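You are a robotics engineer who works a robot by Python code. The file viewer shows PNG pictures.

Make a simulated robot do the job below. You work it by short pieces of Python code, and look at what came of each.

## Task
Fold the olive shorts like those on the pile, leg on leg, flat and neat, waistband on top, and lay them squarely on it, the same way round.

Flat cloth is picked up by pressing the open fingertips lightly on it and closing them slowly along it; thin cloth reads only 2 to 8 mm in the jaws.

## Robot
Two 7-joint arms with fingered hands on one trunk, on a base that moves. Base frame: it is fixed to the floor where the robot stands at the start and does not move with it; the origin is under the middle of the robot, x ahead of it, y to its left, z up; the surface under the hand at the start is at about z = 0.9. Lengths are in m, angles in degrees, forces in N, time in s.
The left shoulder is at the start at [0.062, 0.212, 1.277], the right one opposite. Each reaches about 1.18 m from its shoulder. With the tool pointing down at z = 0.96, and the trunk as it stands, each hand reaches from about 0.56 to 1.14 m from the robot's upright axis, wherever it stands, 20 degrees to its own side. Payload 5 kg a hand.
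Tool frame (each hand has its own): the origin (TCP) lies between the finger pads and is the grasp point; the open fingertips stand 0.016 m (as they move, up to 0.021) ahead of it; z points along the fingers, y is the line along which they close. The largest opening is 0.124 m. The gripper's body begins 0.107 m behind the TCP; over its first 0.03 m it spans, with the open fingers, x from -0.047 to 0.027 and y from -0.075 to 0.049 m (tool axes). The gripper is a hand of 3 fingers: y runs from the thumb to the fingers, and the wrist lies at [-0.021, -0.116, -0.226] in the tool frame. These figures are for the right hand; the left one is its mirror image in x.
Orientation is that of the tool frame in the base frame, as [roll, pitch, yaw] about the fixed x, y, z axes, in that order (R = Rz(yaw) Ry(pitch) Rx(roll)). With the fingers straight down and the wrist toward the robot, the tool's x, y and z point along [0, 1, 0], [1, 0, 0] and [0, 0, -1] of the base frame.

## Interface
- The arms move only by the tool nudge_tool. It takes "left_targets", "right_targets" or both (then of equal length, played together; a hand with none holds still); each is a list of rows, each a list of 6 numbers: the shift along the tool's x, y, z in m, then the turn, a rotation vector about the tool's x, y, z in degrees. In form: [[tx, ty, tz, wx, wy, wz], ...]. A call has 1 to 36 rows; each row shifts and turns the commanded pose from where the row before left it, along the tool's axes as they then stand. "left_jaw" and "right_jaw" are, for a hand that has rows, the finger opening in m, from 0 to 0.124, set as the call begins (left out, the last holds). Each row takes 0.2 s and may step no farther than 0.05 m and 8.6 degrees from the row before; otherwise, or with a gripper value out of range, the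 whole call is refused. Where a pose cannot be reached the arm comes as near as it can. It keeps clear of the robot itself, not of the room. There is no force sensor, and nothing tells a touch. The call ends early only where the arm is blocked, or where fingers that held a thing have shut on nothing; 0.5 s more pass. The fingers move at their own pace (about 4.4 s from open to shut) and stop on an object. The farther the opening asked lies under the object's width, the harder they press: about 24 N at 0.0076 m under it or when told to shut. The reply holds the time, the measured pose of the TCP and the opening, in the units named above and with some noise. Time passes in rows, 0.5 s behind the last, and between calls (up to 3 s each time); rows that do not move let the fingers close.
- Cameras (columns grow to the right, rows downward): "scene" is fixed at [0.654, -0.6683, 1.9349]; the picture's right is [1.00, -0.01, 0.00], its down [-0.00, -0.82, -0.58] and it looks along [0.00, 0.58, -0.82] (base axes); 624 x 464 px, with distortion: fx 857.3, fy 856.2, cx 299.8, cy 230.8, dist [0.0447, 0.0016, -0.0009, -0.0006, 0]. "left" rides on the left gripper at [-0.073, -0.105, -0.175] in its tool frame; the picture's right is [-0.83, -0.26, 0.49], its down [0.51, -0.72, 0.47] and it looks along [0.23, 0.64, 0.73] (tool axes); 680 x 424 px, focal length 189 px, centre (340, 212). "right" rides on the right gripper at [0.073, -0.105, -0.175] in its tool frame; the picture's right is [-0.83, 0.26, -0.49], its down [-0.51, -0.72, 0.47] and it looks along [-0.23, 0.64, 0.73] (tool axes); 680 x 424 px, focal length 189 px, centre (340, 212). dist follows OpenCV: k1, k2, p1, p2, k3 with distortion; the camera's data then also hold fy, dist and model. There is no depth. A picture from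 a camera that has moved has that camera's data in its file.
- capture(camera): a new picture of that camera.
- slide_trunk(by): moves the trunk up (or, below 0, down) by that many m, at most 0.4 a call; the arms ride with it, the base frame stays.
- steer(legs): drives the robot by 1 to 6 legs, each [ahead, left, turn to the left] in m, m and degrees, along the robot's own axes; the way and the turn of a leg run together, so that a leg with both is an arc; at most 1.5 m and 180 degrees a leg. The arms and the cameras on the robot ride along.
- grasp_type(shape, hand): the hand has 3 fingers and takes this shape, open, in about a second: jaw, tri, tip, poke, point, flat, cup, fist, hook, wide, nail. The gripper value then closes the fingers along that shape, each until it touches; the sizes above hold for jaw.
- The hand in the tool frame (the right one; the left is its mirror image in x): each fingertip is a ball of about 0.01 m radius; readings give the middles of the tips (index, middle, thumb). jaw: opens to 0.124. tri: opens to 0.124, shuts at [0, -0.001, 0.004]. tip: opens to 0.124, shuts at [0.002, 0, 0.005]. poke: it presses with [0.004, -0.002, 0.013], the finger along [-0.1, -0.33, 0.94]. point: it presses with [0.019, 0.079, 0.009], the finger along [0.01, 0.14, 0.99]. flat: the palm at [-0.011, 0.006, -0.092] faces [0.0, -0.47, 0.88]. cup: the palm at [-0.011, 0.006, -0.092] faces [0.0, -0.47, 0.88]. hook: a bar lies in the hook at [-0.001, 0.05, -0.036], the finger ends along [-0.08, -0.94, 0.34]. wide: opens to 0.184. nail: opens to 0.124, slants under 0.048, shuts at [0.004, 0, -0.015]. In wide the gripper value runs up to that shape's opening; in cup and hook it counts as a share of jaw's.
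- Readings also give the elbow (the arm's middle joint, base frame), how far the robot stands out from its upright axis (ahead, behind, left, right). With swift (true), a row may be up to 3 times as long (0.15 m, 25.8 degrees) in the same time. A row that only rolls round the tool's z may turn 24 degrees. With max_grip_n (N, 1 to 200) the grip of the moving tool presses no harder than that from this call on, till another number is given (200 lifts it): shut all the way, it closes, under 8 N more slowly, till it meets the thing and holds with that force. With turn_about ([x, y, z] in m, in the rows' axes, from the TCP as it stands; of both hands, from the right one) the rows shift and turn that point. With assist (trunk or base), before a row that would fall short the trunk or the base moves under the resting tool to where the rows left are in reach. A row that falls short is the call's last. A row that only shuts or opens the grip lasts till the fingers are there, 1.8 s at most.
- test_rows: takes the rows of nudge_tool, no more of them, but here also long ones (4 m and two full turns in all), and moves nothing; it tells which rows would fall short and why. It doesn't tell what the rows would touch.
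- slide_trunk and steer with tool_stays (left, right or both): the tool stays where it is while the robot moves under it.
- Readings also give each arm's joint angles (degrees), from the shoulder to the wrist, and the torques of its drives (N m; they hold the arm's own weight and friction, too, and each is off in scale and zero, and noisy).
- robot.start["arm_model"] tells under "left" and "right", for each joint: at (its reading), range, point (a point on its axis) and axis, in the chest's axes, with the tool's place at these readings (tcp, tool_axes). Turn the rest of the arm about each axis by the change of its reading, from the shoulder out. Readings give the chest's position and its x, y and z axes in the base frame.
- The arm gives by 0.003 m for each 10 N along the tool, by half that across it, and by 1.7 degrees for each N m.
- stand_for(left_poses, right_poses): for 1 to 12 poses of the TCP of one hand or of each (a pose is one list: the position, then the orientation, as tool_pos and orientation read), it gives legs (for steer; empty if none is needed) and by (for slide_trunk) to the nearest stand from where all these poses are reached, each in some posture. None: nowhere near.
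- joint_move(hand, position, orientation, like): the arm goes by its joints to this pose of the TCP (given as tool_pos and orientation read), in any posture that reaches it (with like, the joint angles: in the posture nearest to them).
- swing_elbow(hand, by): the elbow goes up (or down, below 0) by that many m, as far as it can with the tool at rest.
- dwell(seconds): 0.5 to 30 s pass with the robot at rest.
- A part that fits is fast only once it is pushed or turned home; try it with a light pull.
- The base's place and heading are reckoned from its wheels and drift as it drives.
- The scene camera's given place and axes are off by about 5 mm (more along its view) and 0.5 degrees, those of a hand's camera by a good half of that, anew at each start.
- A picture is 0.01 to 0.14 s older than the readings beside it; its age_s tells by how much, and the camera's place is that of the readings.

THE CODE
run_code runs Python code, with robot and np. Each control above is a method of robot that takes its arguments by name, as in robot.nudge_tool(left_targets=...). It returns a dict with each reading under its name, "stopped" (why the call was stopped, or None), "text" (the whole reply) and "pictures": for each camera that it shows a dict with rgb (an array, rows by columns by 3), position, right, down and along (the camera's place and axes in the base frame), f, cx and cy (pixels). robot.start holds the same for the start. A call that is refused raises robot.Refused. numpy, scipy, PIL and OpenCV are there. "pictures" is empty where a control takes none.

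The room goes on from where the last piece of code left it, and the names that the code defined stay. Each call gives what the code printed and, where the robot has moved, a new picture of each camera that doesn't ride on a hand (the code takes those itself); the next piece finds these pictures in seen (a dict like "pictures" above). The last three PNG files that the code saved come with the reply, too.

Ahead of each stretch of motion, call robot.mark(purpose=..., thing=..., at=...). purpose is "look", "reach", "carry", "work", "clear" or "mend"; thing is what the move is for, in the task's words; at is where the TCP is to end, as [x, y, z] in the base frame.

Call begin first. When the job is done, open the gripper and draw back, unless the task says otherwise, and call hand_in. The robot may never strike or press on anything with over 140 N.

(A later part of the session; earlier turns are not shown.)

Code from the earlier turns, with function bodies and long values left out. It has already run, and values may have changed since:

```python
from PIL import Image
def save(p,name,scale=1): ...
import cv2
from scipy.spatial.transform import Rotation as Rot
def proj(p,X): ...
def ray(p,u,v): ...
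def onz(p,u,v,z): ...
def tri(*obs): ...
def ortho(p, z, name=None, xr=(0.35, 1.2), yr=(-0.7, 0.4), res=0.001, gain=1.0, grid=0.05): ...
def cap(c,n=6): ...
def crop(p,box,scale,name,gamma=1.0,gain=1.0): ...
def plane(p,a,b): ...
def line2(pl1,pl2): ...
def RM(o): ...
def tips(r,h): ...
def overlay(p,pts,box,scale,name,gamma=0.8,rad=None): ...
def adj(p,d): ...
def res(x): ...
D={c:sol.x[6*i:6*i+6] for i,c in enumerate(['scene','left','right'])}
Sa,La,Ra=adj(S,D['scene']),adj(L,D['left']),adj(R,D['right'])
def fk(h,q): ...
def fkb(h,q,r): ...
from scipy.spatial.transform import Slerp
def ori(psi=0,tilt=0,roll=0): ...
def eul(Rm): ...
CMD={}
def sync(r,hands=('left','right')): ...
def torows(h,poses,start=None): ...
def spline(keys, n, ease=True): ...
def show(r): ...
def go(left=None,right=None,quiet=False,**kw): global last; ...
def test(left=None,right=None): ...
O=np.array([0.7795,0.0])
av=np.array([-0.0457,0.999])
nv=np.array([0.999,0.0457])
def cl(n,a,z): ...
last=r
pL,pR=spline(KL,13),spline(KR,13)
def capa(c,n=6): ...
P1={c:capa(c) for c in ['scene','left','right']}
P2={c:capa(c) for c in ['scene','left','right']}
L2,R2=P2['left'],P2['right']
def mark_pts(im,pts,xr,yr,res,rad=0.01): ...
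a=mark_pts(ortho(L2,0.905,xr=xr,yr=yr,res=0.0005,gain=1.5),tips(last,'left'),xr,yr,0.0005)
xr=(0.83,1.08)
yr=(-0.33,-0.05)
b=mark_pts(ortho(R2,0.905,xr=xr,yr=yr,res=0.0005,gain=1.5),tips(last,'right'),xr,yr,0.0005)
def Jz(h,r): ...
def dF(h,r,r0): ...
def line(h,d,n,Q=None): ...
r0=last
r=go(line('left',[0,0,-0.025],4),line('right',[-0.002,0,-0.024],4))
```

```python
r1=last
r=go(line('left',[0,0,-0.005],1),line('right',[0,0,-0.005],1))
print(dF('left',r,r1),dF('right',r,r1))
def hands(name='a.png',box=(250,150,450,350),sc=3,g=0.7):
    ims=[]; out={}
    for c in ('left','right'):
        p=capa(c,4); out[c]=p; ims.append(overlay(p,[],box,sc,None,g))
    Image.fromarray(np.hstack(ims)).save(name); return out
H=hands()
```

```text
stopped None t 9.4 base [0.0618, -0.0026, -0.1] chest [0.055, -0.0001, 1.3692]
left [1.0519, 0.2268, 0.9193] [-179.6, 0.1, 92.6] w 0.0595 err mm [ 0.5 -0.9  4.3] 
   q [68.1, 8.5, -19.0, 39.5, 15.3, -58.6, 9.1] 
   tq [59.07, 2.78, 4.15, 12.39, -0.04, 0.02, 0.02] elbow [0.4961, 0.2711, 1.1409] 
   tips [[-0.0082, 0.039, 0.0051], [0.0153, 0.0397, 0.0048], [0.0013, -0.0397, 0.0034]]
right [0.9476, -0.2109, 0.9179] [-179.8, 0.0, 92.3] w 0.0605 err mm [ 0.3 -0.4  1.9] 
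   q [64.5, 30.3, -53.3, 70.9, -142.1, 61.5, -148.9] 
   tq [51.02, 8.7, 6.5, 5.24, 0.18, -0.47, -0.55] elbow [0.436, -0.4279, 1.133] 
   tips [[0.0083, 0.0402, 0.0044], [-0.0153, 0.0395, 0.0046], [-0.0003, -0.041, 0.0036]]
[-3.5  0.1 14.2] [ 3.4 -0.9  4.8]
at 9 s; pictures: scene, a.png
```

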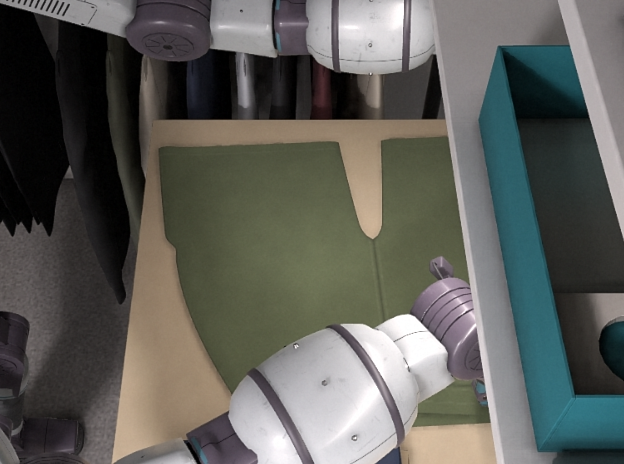

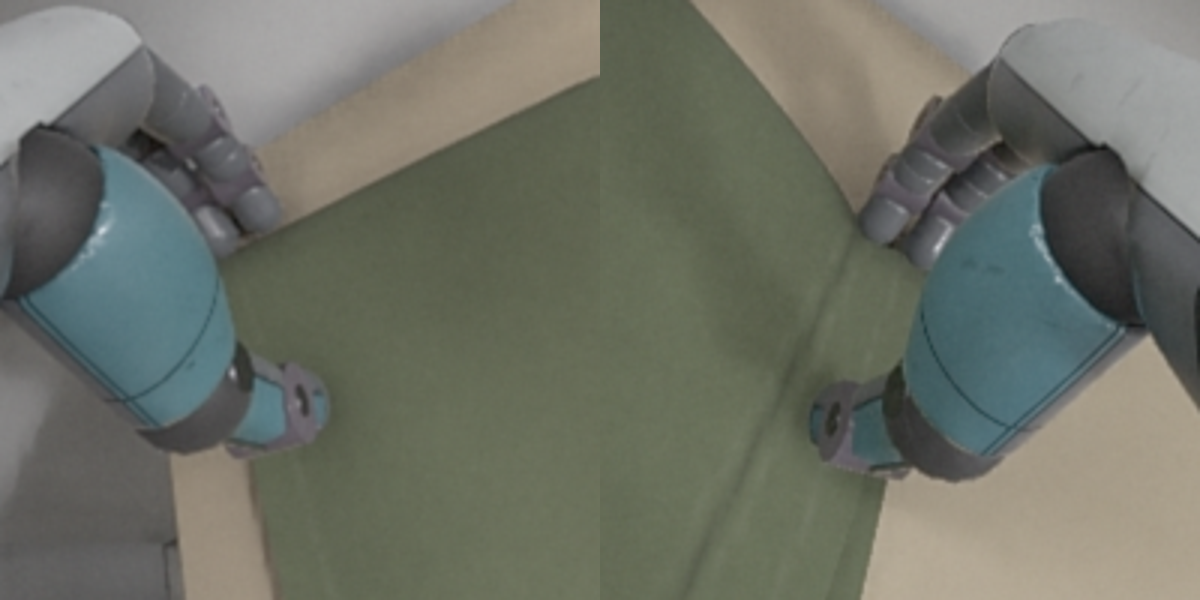

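```python
robot.mark(purpose='work',thing='pinch the far leg of the olive shorts',at=list(cl(0.255,0.215,0.914)))
pL=line('left',[*(-0.027*nv),-0.001],11); pR=line('right',[*(-0.027*nv),-0.003],11)
pL+=[pL[-1]]*2; pR+=[pR[-1]]*2
r=go(pL,pR,left_jaw=0.0,right_jaw=0.0)
print(dF('left',r,r1),dF('right',r,r1))
H=hands()
```

```text
stopped None t 12.5 base [0.0616, -0.0026, -0.1] chest [0.054, 0.0003, 1.3693]
left [1.0237, 0.2269, 0.9199] [179.8, 0.1, 92.7] w 0.0 err mm [-0.7  0.5  5.9] 
   q [62.4, 10.5, -18.7, 50.9, 14.6, -63.3, 11.4] 
   tq [57.25, 3.34, 6.37, 13.23, 0.21, -0.18, -0.01] elbow [0.47, 0.2881, 1.101] 
   tips [[-0.0166, 0.004, 0.0047], [0.0155, 0.0038, 0.0052], [-0.0007, -0.0127, 0.0032]]
right [0.9195, -0.211, 0.9187] [179.9, -0.1, 92.6] w 0.0087 err mm [-0.8  0.7  5.7] 
   q [61.9, 32.9, -52.4, 77.2, -143.2, 63.1, -146.7] 
   tq [45.97, 12.34, 6.53, 2.64, -0.82, -0.75, -0.58] elbow [0.4172, -0.4481, 1.123] 
   tips [[0.0096, 0.0203, 0.0053], [-0.0164, 0.0148, 0.0052], [-0.0007, -0.011, 0.0036]]
[-1.4 -0.  12. ] [-2.5  1.7  9.4]
at 13 s; pictures: scene, a.png
```

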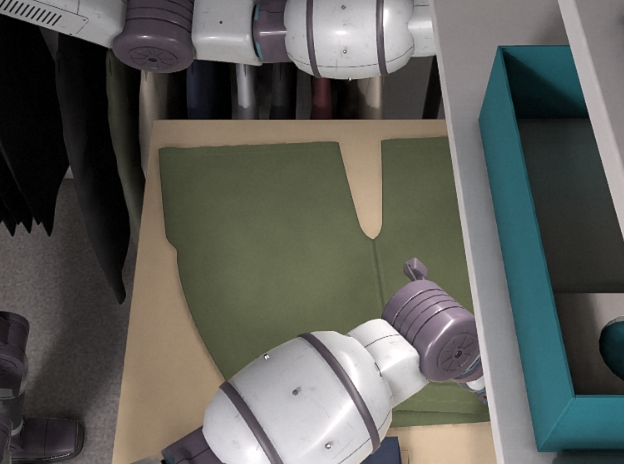

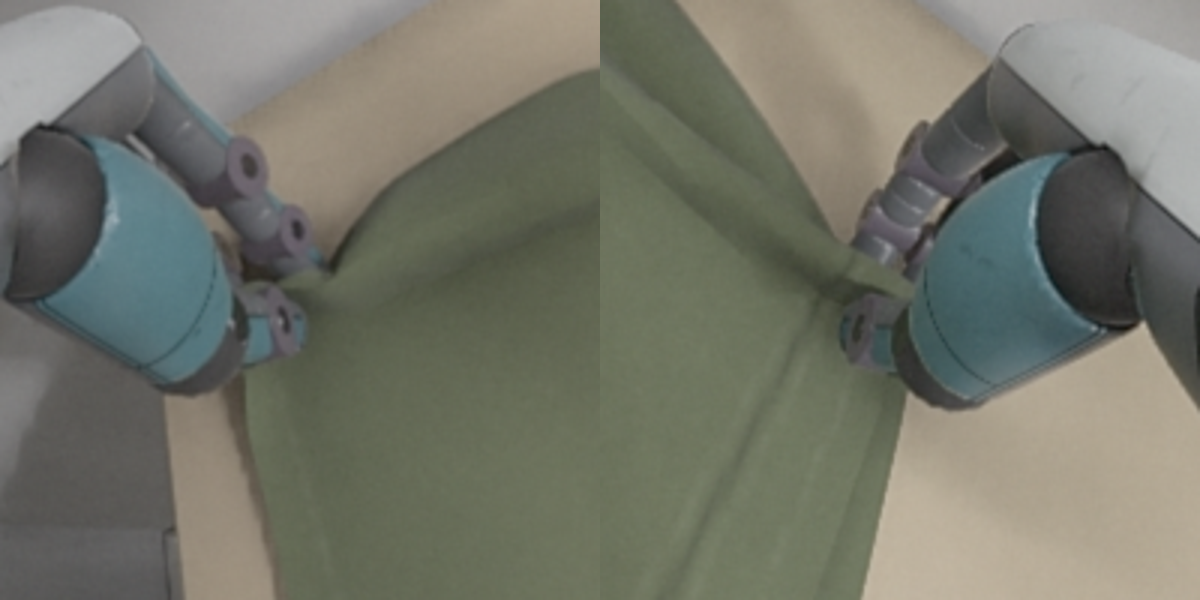

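```python
def inv(h):
    p=CMD[h][0]; return (p[:2]-O)@nv,(p[:2]-O)@av,p[2]
print(inv('left'),inv('right'))
sh=np.array([0.12,0,0])
for tlL,tlR,psR in [(30,30,2.6),(30,20,2.6),(30,25,12),(30,30,20)]:
    print('---',tlL,tlR,psR)
    Ls=[(cl(0.2,0.215,0.975),ori(2.6,8)),(cl(0.10,0.215,1.065),ori(2.6,22)),(cl(-0.12,0.215,1.04)+sh,ori(2.6,tlL)),(cl(-0.245,0.215,0.935)+sh,ori(2.6,tlL)),(cl(-0.33,0.215,0.965)+sh,ori(2.6,tlL))]
    Rs=[(cl(0.11,-0.218,0.96),ori(2.6,5)),(cl(0.065,-0.218,0.995),ori(psR/2,10)),(cl(-0.09,-0.218,0.975)+sh,ori(psR,tlR*.8)),(cl(-0.125,-0.218,0.935)+sh,ori(psR,tlR)),(cl(-0.21,-0.218,0.965)+sh,ori(psR,tlR))]
    test(Ls,Rs)
```

```text
(np.float64(0.2550228199500001), np.float64(0.21501924034999997), np.float64(0.9139999999999998)) (np.float64(0.13101390217), np.float64(-0.21792810882000002), np.float64(0.9129999999999998))
--- 30 30 2.6
right hand would fall short: row 3, 4, 5 (row 3: joint 5 at its end (1 is at the shoulder); short by 0.01 m and 4.0 degrees; another posture of the arm reaches the last pose; with assist the robot looks for a place from which the rows are in reach)
left fingertips at the last pose, as now bent (base frame): [[0.566, 0.186, 0.962], [0.567, 0.216, 0.962], [0.551, 0.2, 0.956]]
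right fingertips at the last pose, as now bent (base frame): [[0.716, -0.218, 0.969], [0.714, -0.242, 0.967], [0.694, -0.227, 0.959]]
--- 30 20 2.6
right hand would fall short: row 4, 5 (row 4: joint 5 at its end (1 is at the shoulder); short by 0.021 m and 2.0 degrees; another posture of the arm reaches the last pose; with assist the robot looks for a place from which the rows are in reach)
left fingertips at the last pose, as now bent (base frame): [[0.566, 0.186, 0.962], [0.567, 0.216, 0.962], [0.551, 0.2, 0.956]]
right fingertips at the last pose, as now bent (base frame): [[0.716, -0.218, 0.966], [0.714, -0.242, 0.965], [0.693, -0.227, 0.96]]
--- 30 25 12
every row is in reach
left fingertips at the last pose, as now bent (base frame): [[0.566, 0.186, 0.962], [0.567, 0.216, 0.962], [0.551, 0.2, 0.956]]
right fingertips at the last pose, as now bent (base frame): [[0.714, -0.215, 0.967], [0.717, -0.239, 0.966], [0.694, -0.228, 0.959]]
--- 30 30 20
every row is in reach
left fingertips at the last pose, as now bent (base frame): [[0.566, 0.186, 0.962], [0.567, 0.216, 0.962], [0.551, 0.2, 0.956]]
right fingertips at the last pose, as now bent (base frame): [[0.712, -0.214, 0.969], [0.718, -0.237, 0.967], [0.694, -0.229, 0.958]]
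at 14 s; pictures: scene
```

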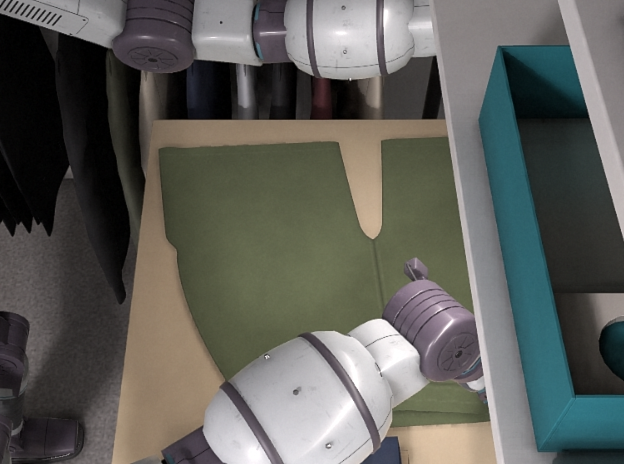

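```python
robot.mark(purpose='work',thing='fold the olive shorts leg on leg',at=list(cl(-0.245,0.215,0.935)))
def K(a,rows): return [[*cl(n,a,z),ps,tl,0] for n,z,ps,tl in rows]
pL=spline(K(0.215,[(0.255,0.914,2.6,0),(0.235,0.955,2.6,6),(0.19,1.0,2.6,17),(0.135,1.043,2.6,24),(0.075,1.075,2.6,27)]),12)
pR=spline(K(-0.218,[(0.131,0.913,2.6,0),(0.123,0.94,3.5,3),(0.108,0.965,6,8),(0.088,0.985,8,12),(0.062,1.0,10,15)]),12)
r=go(pL,pR)
H=hands(box=(150,60,550,424),sc=2)
```

```text
stopped None t 17.2 base [0.0618, -0.0026, -0.1] chest [0.062, -0.0017, 1.3688]
left [0.8483, 0.2155, 1.0728] [153.2, 0.3, 92.7] w 0.0 err mm [ 3.7 -2.7 -2.2] 
   q [35.8, 20.4, -14.0, 111.3, 4.7, -69.8, 23.5] 
   tq [41.82, 12.15, 11.76, 15.63, -0.28, 1.45, 0.41] elbow [0.3018, 0.3701, 0.9722] 
   tips [[-0.0072, 0.0053, 0.004], [0.0154, 0.005, 0.0065], [0.0045, -0.0127, 0.0029]]
right [0.8523, -0.2151, 0.999] [165.3, -0.1, 99.8] w 0.0081 err mm [ 0.9 -0.2 -1. ] 
   q [54.6, 45.6, -48.4, 102.1, -149.0, 57.3, -141.2] 
   tq [47.39, 15.23, 10.89, 5.76, -1.09, -1.37, -0.41] elbow [0.3412, -0.5339, 1.1269] 
   tips [[0.0092, 0.0158, 0.0036], [-0.0155, 0.012, 0.0039], [0.0001, -0.0072, 0.0021]]
at 17 s; pictures: scene, a.png
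```

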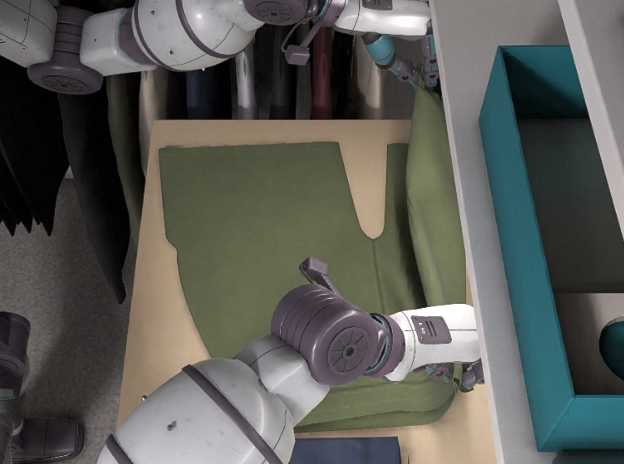

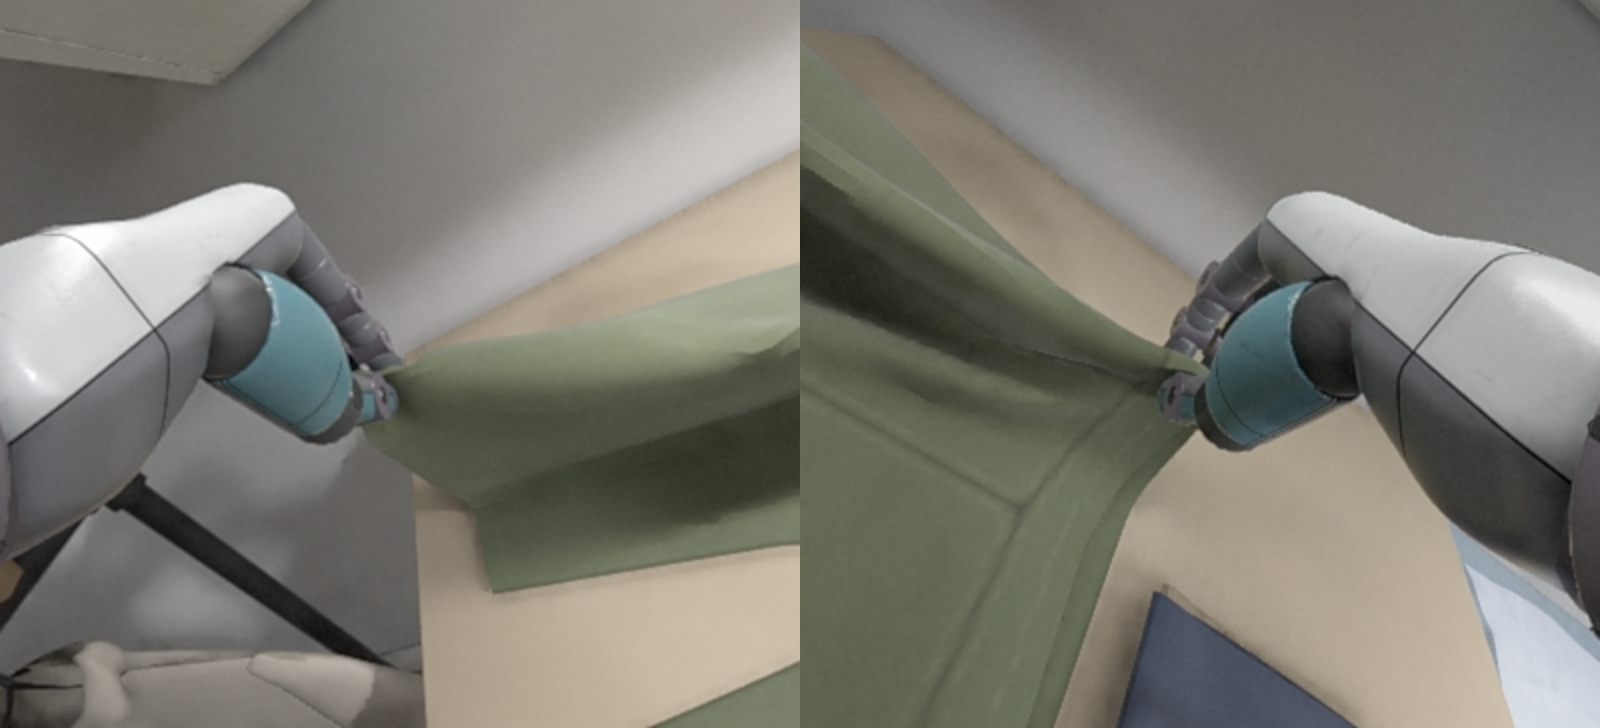

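```python
L3=H['left']; S3=capa('scene')
crop(L3,(0,0,680,424),2,'a.png',0.6,1.1)
crop(S3,(0,0,450,310),3,'b.png',0.45,1.0)
crop(P2['scene'],(0,0,450,310),3,'c.png',0.45,1.0)
for nm,(u,v) in {'box corner':(258,101),'box e1':(305,60),'box e2':(150,88),'rack joint':(213,307),'beige neck':(195,385),'beige shoulder':(275,392)}.items():
    d=ray(L3,u,v); print(nm,np.round(d,2),[np.round(L3['position']+t*d,2) for t in (0.3,0.5,0.7)])
```

```text
box corner [0.93 0.28 0.25] [array([0.95, 0.22, 1.26]), array([1.14, 0.27, 1.31]), array([1.32, 0.33, 1.36])]
box e1 [0.97 0.03 0.26] [array([0.96, 0.14, 1.26]), array([1.16, 0.15, 1.31]), array([1.35, 0.15, 1.36])]
box e2 [0.75 0.5  0.44] [array([0.9 , 0.29, 1.31]), array([1.05, 0.39, 1.4 ]), array([1.2 , 0.49, 1.49])]
rack joint [ 0.5   0.82 -0.28] [array([0.82, 0.38, 1.1 ]), array([0.92, 0.54, 1.04]), array([1.02, 0.71, 0.98])]
beige neck [ 0.29  0.87 -0.4 ] [array([0.76, 0.39, 1.06]), array([0.82, 0.57, 0.98]), array([0.88, 0.74, 0.9 ])]
beige shoulder [ 0.32  0.72 -0.62] [array([0.77, 0.35, 0.99]), array([0.83, 0.49, 0.87]), array([0.9 , 0.63, 0.74])]
at 18 s; pictures: a.png, b.png, c.png
```

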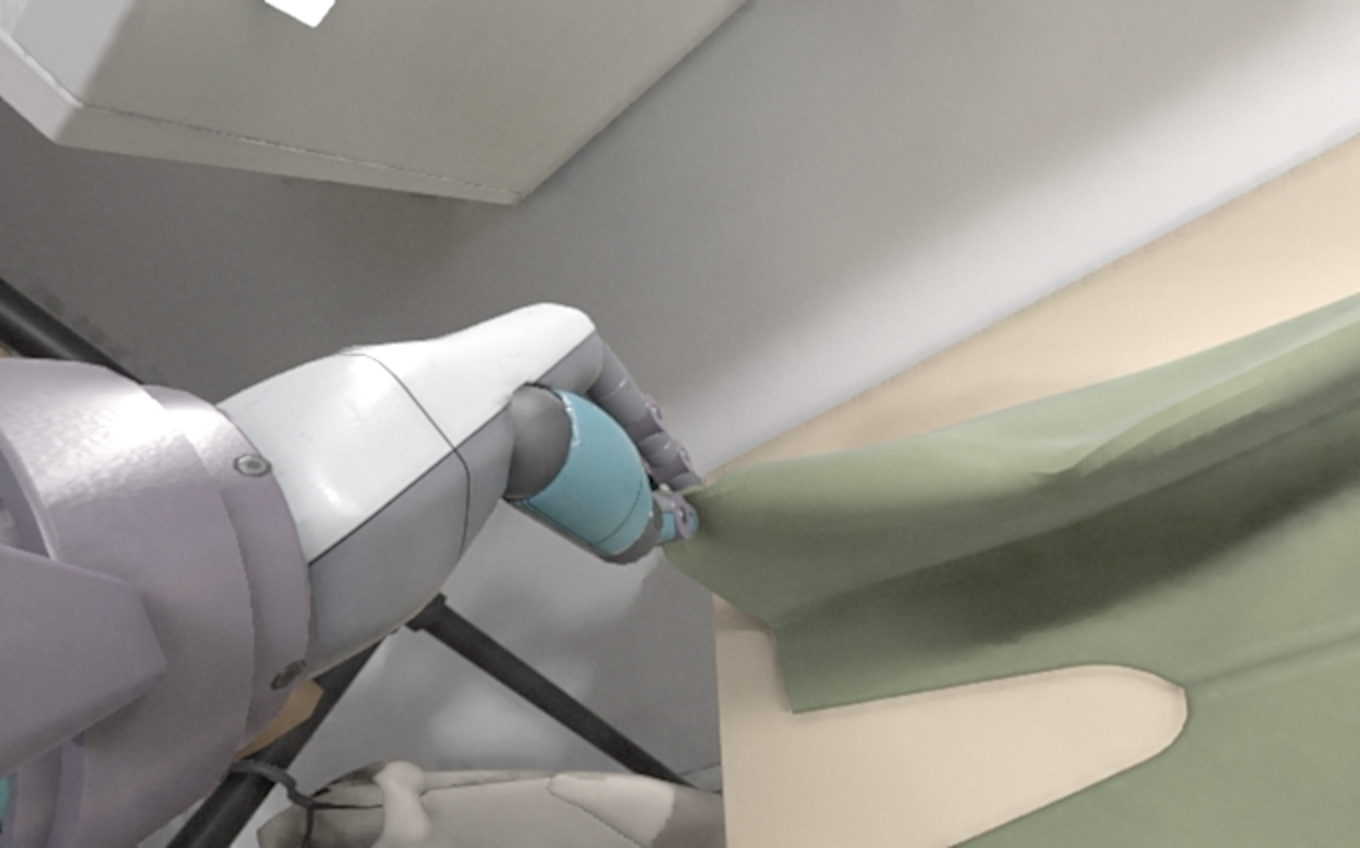

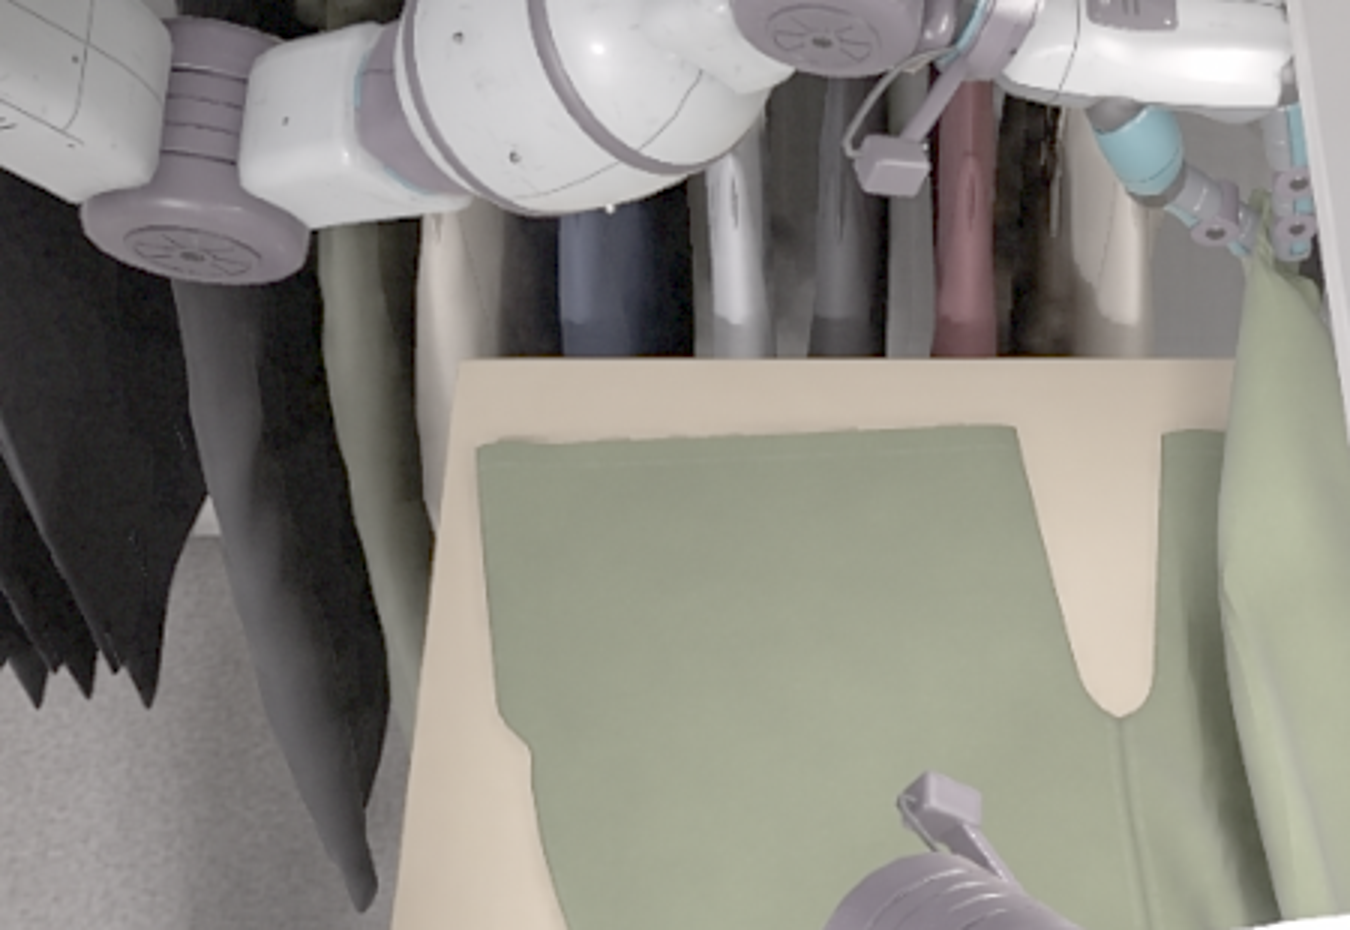

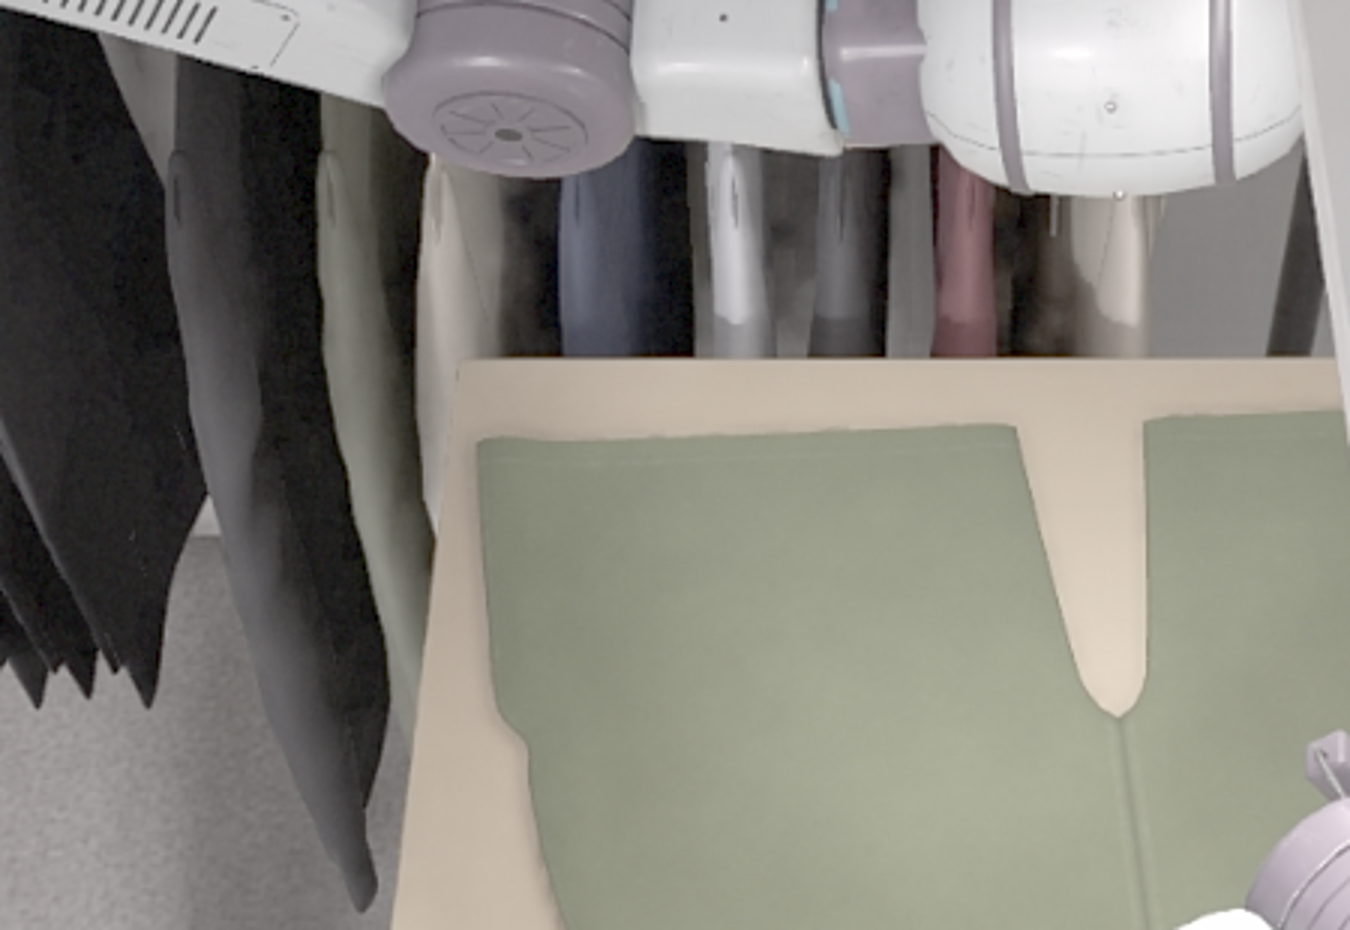

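```python
sh=np.array([0.10,0.2,0])
Ls=[(CMD['left'][0]+sh,CMD['left'][1]),(cl(-0.05,0.215,1.08)+sh,ori(2.6,30)),(cl(-0.245,0.215,0.935)+sh,ori(2.6,30)),(cl(-0.34,0.215,0.965)+sh,ori(2.6,30))]
Rs=[(CMD['right'][0]+sh,CMD['right'][1]),(cl(-0.03,-0.218,1.0)+sh,ori(8,22)),(cl(-0.125,-0.218,0.935)+sh,ori(6,28)),(cl(-0.22,-0.218,0.965)+sh,ori(6,28))]
test(Ls,Rs)
```

```text
right hand would fall short: row 3, 4 (row 3: joint 5 at its end (1 is at the shoulder); short by 0.104 m and 6.0 degrees; another posture of the arm reaches the last pose; with assist the robot looks for a place from which the rows are in reach)
left fingertips at the last pose, as now bent (base frame): [[0.537, 0.393, 0.963], [0.537, 0.416, 0.962], [0.521, 0.403, 0.956]]
right fingertips at the last pose, as now bent (base frame): [[0.685, -0.017, 0.969], [0.685, -0.042, 0.967], [0.665, -0.028, 0.96]]
at 18 s; pictures: scene
```

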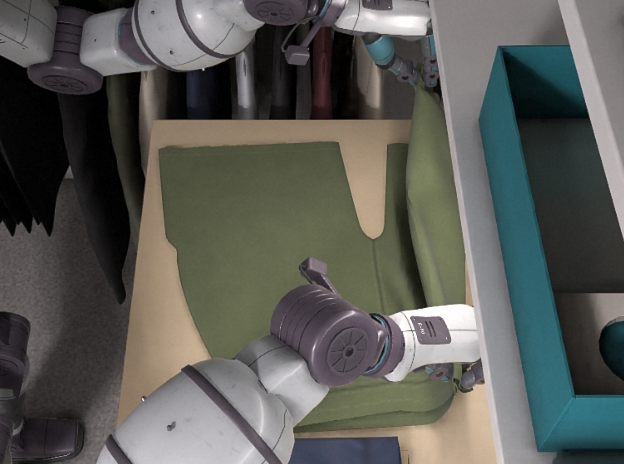

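```python
for s in [(0.12,0.12),(0.10,0.2)]:
  sh=np.array([*s,0])
  for ps,tl in [(10,10),(15,15),(20,20),(25,25)]:
    Rs=[(CMD['right'][0]+sh,CMD['right'][1]),(cl(-0.03,-0.218,1.0)+sh,ori(ps,tl)),(cl(-0.125,-0.218,0.935)+sh,ori(ps,tl)),(cl(-0.2,-0.218,0.97)+sh,ori(ps,tl))]
    print(s,ps,tl,robot.test_rows(right_targets=torows('right',Rs))['text'].split('\n')[0][:130])
```

```text
(0.12, 0.12) 10 10 every row is in reach
(0.12, 0.12) 15 15 every row is in reach
(0.12, 0.12) 20 20 every row is in reach
(0.12, 0.12) 25 25 every row is in reach
(0.1, 0.2) 10 10 every row is in reach
(0.1, 0.2) 15 15 every row is in reach
(0.1, 0.2) 20 20 right hand would fall short: row 3, 4 (row 3: joint 5 at its end (1 is at the shoulder); short by 0.02 m and 1.0 degrees; another 
(0.1, 0.2) 25 25 right hand would fall short: row 4 (row 4: joint 5, 7 at its end (1 is at the shoulder); short by 0.079 m and 0.0 degrees; another
at 18 s; pictures: scene
```

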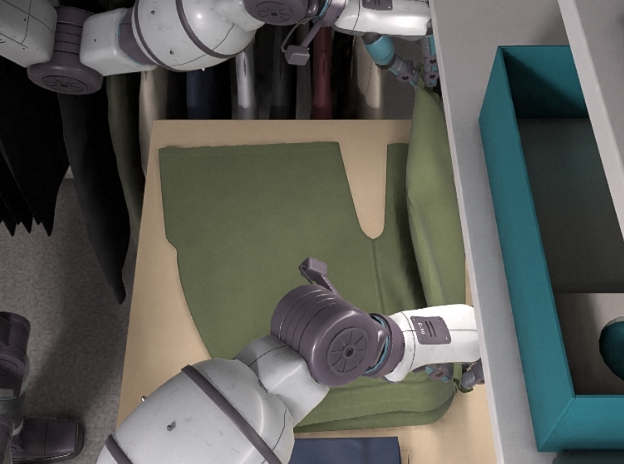

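```python
r=robot.steer(legs=[[-0.12,-0.18,0]],tool_stays='both'); last=r; show(r); print(r['stands out'])
sync(r); print(inv('left'),inv('right'))
H=hands(box=(150,60,550,424),sc=2)
```

```text
stopped stopped in leg 1: the robot was blocked; the commanded pose is now the measured one t 19.9 base [0.0579, -0.0062, -0.0] chest [0.0542, -0.0093, 1.3689]
left [0.8471, 0.2155, 1.0722] [153.2, 0.1, 92.6] w 0.0 err mm [ 2.5 -2.7 -2.8] 
   q [36.0, 20.8, -13.6, 110.2, 5.4, -69.0, 23.0] 
   tq [44.01, 10.67, 11.74, 16.79, -0.3, 1.28, 0.05] elbow [0.2988, 0.3669, 0.9739] 
   tips [[-0.0072, 0.0053, 0.004], [0.0154, 0.005, 0.0065], [0.0045, -0.0127, 0.0029]]
right [0.8504, -0.2141, 0.9977] [165.3, -0.1, 99.8] w 0.0081 err mm [-1.   0.8 -2.3] 
   q [55.1, 44.4, -49.0, 101.1, -149.5, 57.4, -141.1] 
   tq [48.52, 15.56, 10.84, 4.91, -1.09, -1.4, -0.41] elbow [0.342, -0.5339, 1.1249] 
   tips [[0.0092, 0.0158, 0.0036], [-0.0155, 0.012, 0.0039], [0.0001, -0.0072, 0.0021]]
[0.85, 0.26, 0.45, 0.62]
(np.float64(0.07738075), np.float64(0.21219518), np.float64(1.0722)) (np.float64(0.061044730000000075), np.float64(-0.21712603000000003), np.float64(0.9977))
at 20 s; pictures: scene, a.png
```

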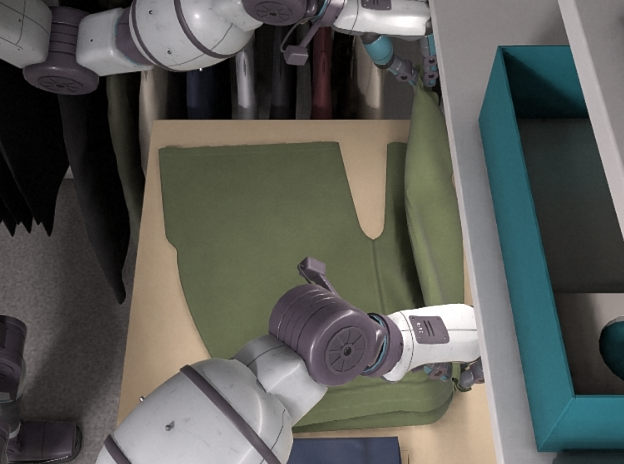

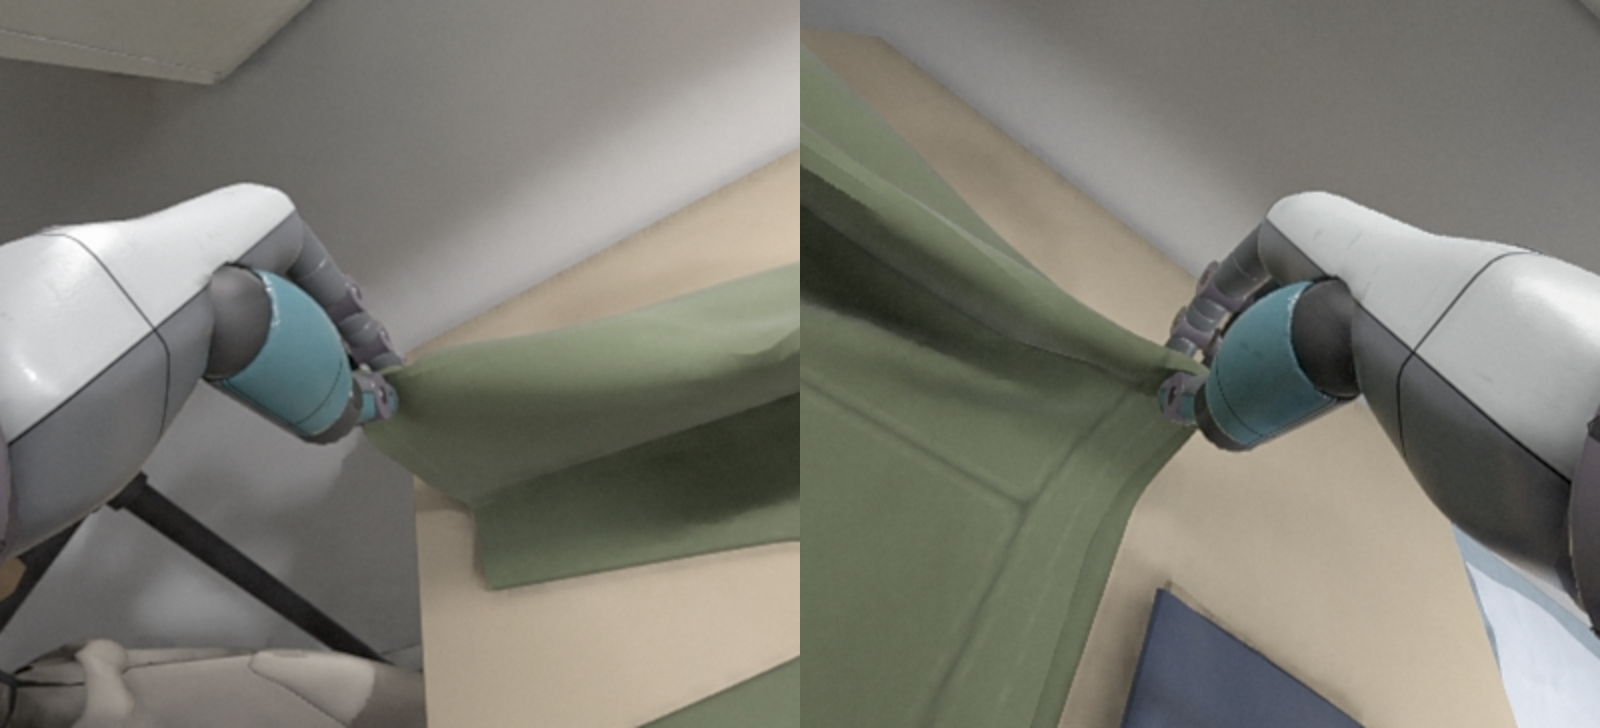

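```python
print(r['text'])
S4=capa('scene')
a=overlay(S3,[],(0,0,220,320),3,None,0.45); b=overlay(S4,[],(0,0,220,320),3,None,0.45)
Image.fromarray(np.hstack([a,b])).save('a.png')
d=np.abs(S4['rgb']-P2['scene']['rgb']).mean(2); Image.fromarray(np.clip(d*12,0,255).astype(np.uint8)).resize((1248,928)).save('b.png')
print(tri((L3,275,392),(S3,372,52)))
for z in (0.9,0.93,0.96): print(np.round(onz(S3,58,52,z),3),np.round(onz(S3,110,52,z),3))
```

```text
clock: 19.9
left_tool_pos: [0.8471, 0.2155, 1.0722]
left_orientation: [153.2, 0.1, 92.6]
left_width: 0.0
left_shape: jaw
left_fingertips: [[-0.0072, 0.0053, 0.004], [0.0154, 0.005, 0.0065], [0.0045, -0.0127, 0.0029]]
left_joint angles: [36.0, 20.8, -13.6, 110.2, 5.4, -69.0, 23.0]
left_joint torques: [44.01, 10.67, 11.74, 16.79, -0.3, 1.28, 0.05]
left_elbow: [0.2988, 0.3669, 0.9739]
right_tool_pos: [0.8504, -0.2141, 0.9977]
right_orientation: [165.3, -0.1, 99.8]
right_width: 0.0081
right_shape: jaw
right_fingertips: [[0.0092, 0.0158, 0.0036], [-0.0155, 0.012, 0.0039], [0.0001, -0.0072, 0.0021]]
right_joint angles: [55.1, 44.4, -49.0, 101.1, -149.5, 57.4, -141.1]
right_joint torques: [48.52, 15.56, 10.84, 4.91, -1.09, -1.4, -0.41]
right_elbow: [0.342, -0.5339, 1.1249]
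trunk travel left (down, up): [-0.548, 0.015]
robot x, y, heading: [0.0579, -0.0062, -0.0]
stands out: [0.85, 0.26, 0.45, 0.62]
chest position: [0.0542, -0.0093, 1.3689]
chest axes: [[0.9832, -0.0003, -0.1825], [0.0007, 1.0, 0.0023], [0.1825, -0.0024, 0.9832]]
stopped in leg 1: the robot was blocked; the commanded pose is now the measured one
(array([0.79840493, 0.40884771, 0.93714465]), [0.002811576935117431, 0.002811576935117501])
[0.262 0.446 0.9  ] [0.351 0.446 0.9  ]
[0.273 0.413 0.93 ] [0.359 0.414 0.93 ]
[0.285 0.381 0.96 ] [0.368 0.381 0.96 ]
at 20 s; pictures: a.png, b.png
```

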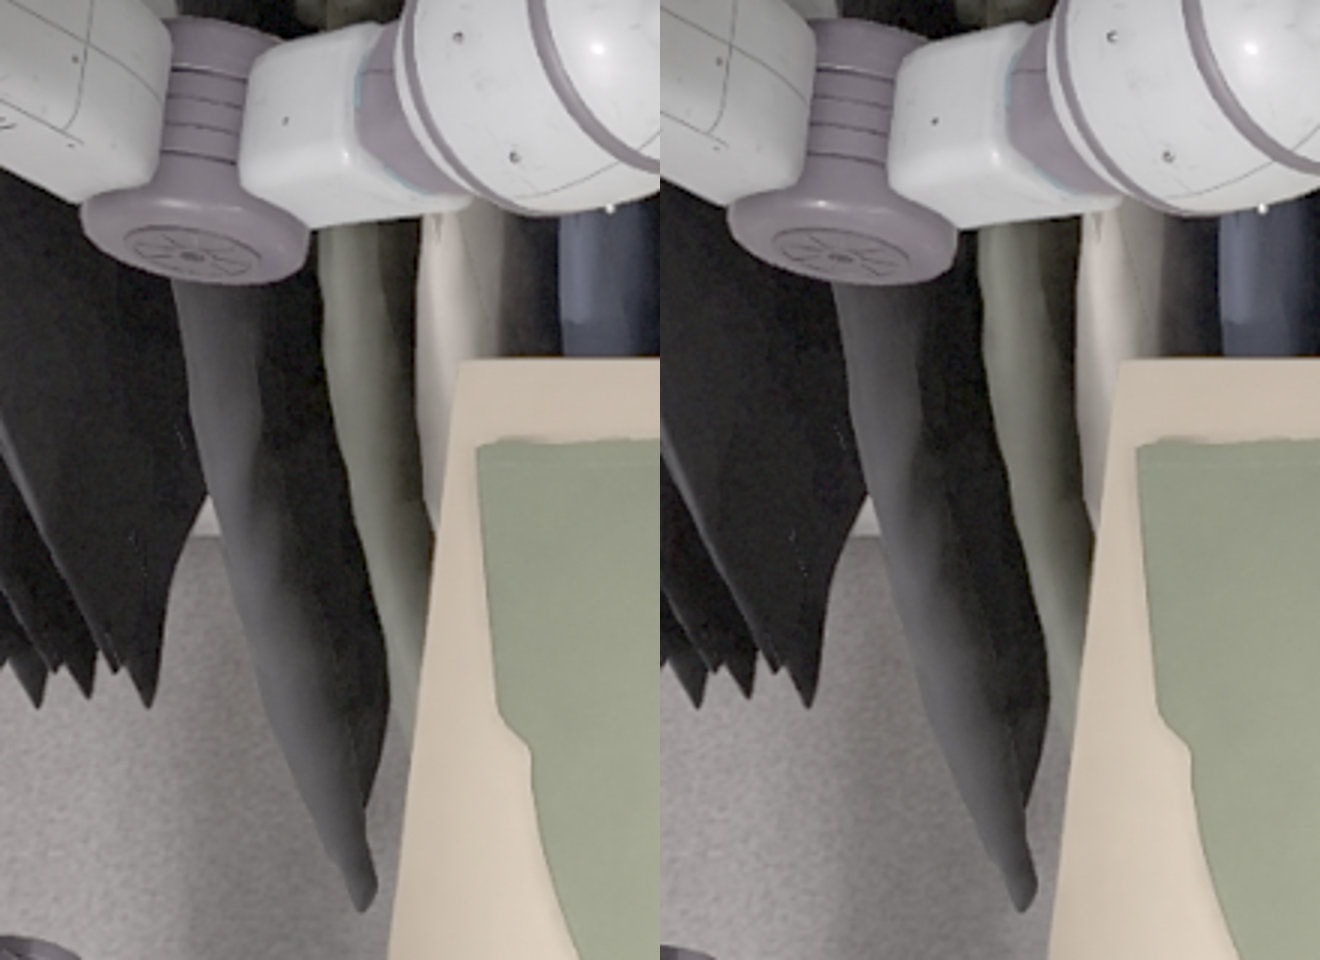

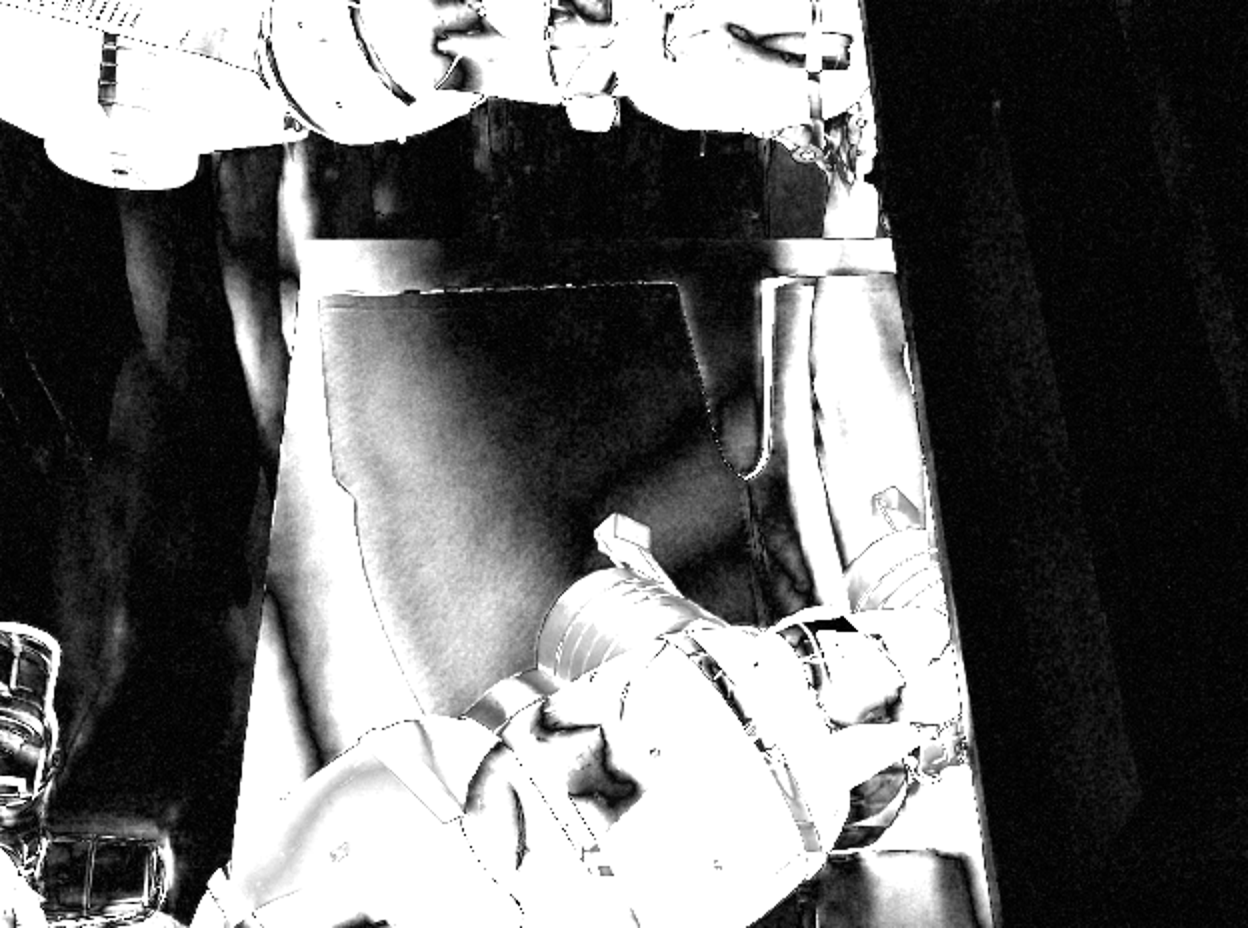

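```python
robot.mark(purpose='mend',thing='left elbow clear of the hanging clothes',at=list(CMD['left'][0]))
r=robot.swing_elbow(hand='left',by=-0.028); last=r; show(r); print(r['stands out'])
```

```text
stopped None t 21.4 base [0.0578, -0.0061, -0.0] chest [0.0533, -0.006, 1.3688]
left [0.8461, 0.2193, 1.073] [153.2, 0.3, 92.8] w 0.0 err mm [-1.   3.8  0.8] 
   q [34.3, 9.2, -3.9, 110.3, 2.3, -70.0, 9.6] 
   tq [45.51, 7.31, 5.9, 17.81, -0.08, 1.38, 0.17] elbow [0.296, 0.2791, 0.9469] 
   tips [[-0.0072, 0.0053, 0.004], [0.0154, 0.005, 0.0065], [0.0045, -0.0127, 0.0029]]
right [0.8496, -0.2115, 0.9994] [165.3, 0.0, 99.8] w 0.0081 err mm [-0.8  2.6  1.7] 
   q [55.2, 44.5, -49.0, 101.2, -149.5, 57.5, -141.1] 
   tq [49.37, 16.21, 10.8, 5.64, -1.17, -1.34, -0.25] elbow [0.343, -0.5341, 1.125] 
   tips [[0.0092, 0.0158, 0.0036], [-0.0155, 0.012, 0.0039], [0.0001, -0.0072, 0.0021]]
[0.85, 0.26, 0.35, 0.62]
at 21 s; pictures: scene
```

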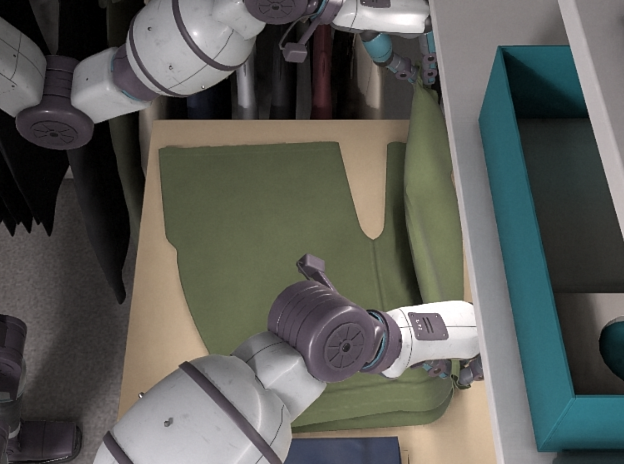

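```python
robot.mark(purpose='work',thing='fold the olive shorts leg on leg',at=list(cl(-0.245,0.215,0.935)))
r=robot.steer(legs=[[-0.12,-0.18,0]],tool_stays='both'); last=r; show(r); print(r['stands out'])
sync(r); print(inv('left'),inv('right'))
```

```text
stopped stopped in leg 1: the robot was blocked; the commanded pose is now the measured one t 28.8 base [-0.021, -0.1184, -0.2] chest [-0.0241, -0.1202, 1.3693]
left [0.8452, 0.2154, 1.0736] [153.2, 0.2, 92.6] w 0.0 err mm [-1.9 -0.1  1.4] 
   q [41.2, 16.2, 0.8, 95.4, 13.1, -62.4, 3.5] 
   tq [52.86, 10.99, 7.85, 19.06, -0.11, 1.57, 0.23] elbow [0.262, 0.2248, 0.989] 
   tips [[-0.0072, 0.0053, 0.004], [0.0154, 0.005, 0.0065], [0.0045, -0.0127, 0.0029]]
right [0.8478, -0.2147, 1.0002] [165.3, 0.0, 99.7] w 0.0081 err mm [-2.6 -0.6  2.5] 
   q [62.3, 29.3, -52.9, 87.4, -154.4, 59.4, -141.0] 
   tq [56.86, 8.31, 10.33, 6.61, -1.13, -1.57, -0.28] elbow [0.3469, -0.5422, 1.1161] 
   tips [[0.0092, 0.0158, 0.0036], [-0.0155, 0.012, 0.0039], [0.0001, -0.0072, 0.0021]]
[0.92, 0.26, 0.43, 0.52]
(np.float64(0.07547807999999998), np.float64(0.21218211), np.float64(1.0736)) (np.float64(0.05841991000000003), np.float64(-0.21760661), np.float64(1.0002))
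at 29 s; pictures: scene
```

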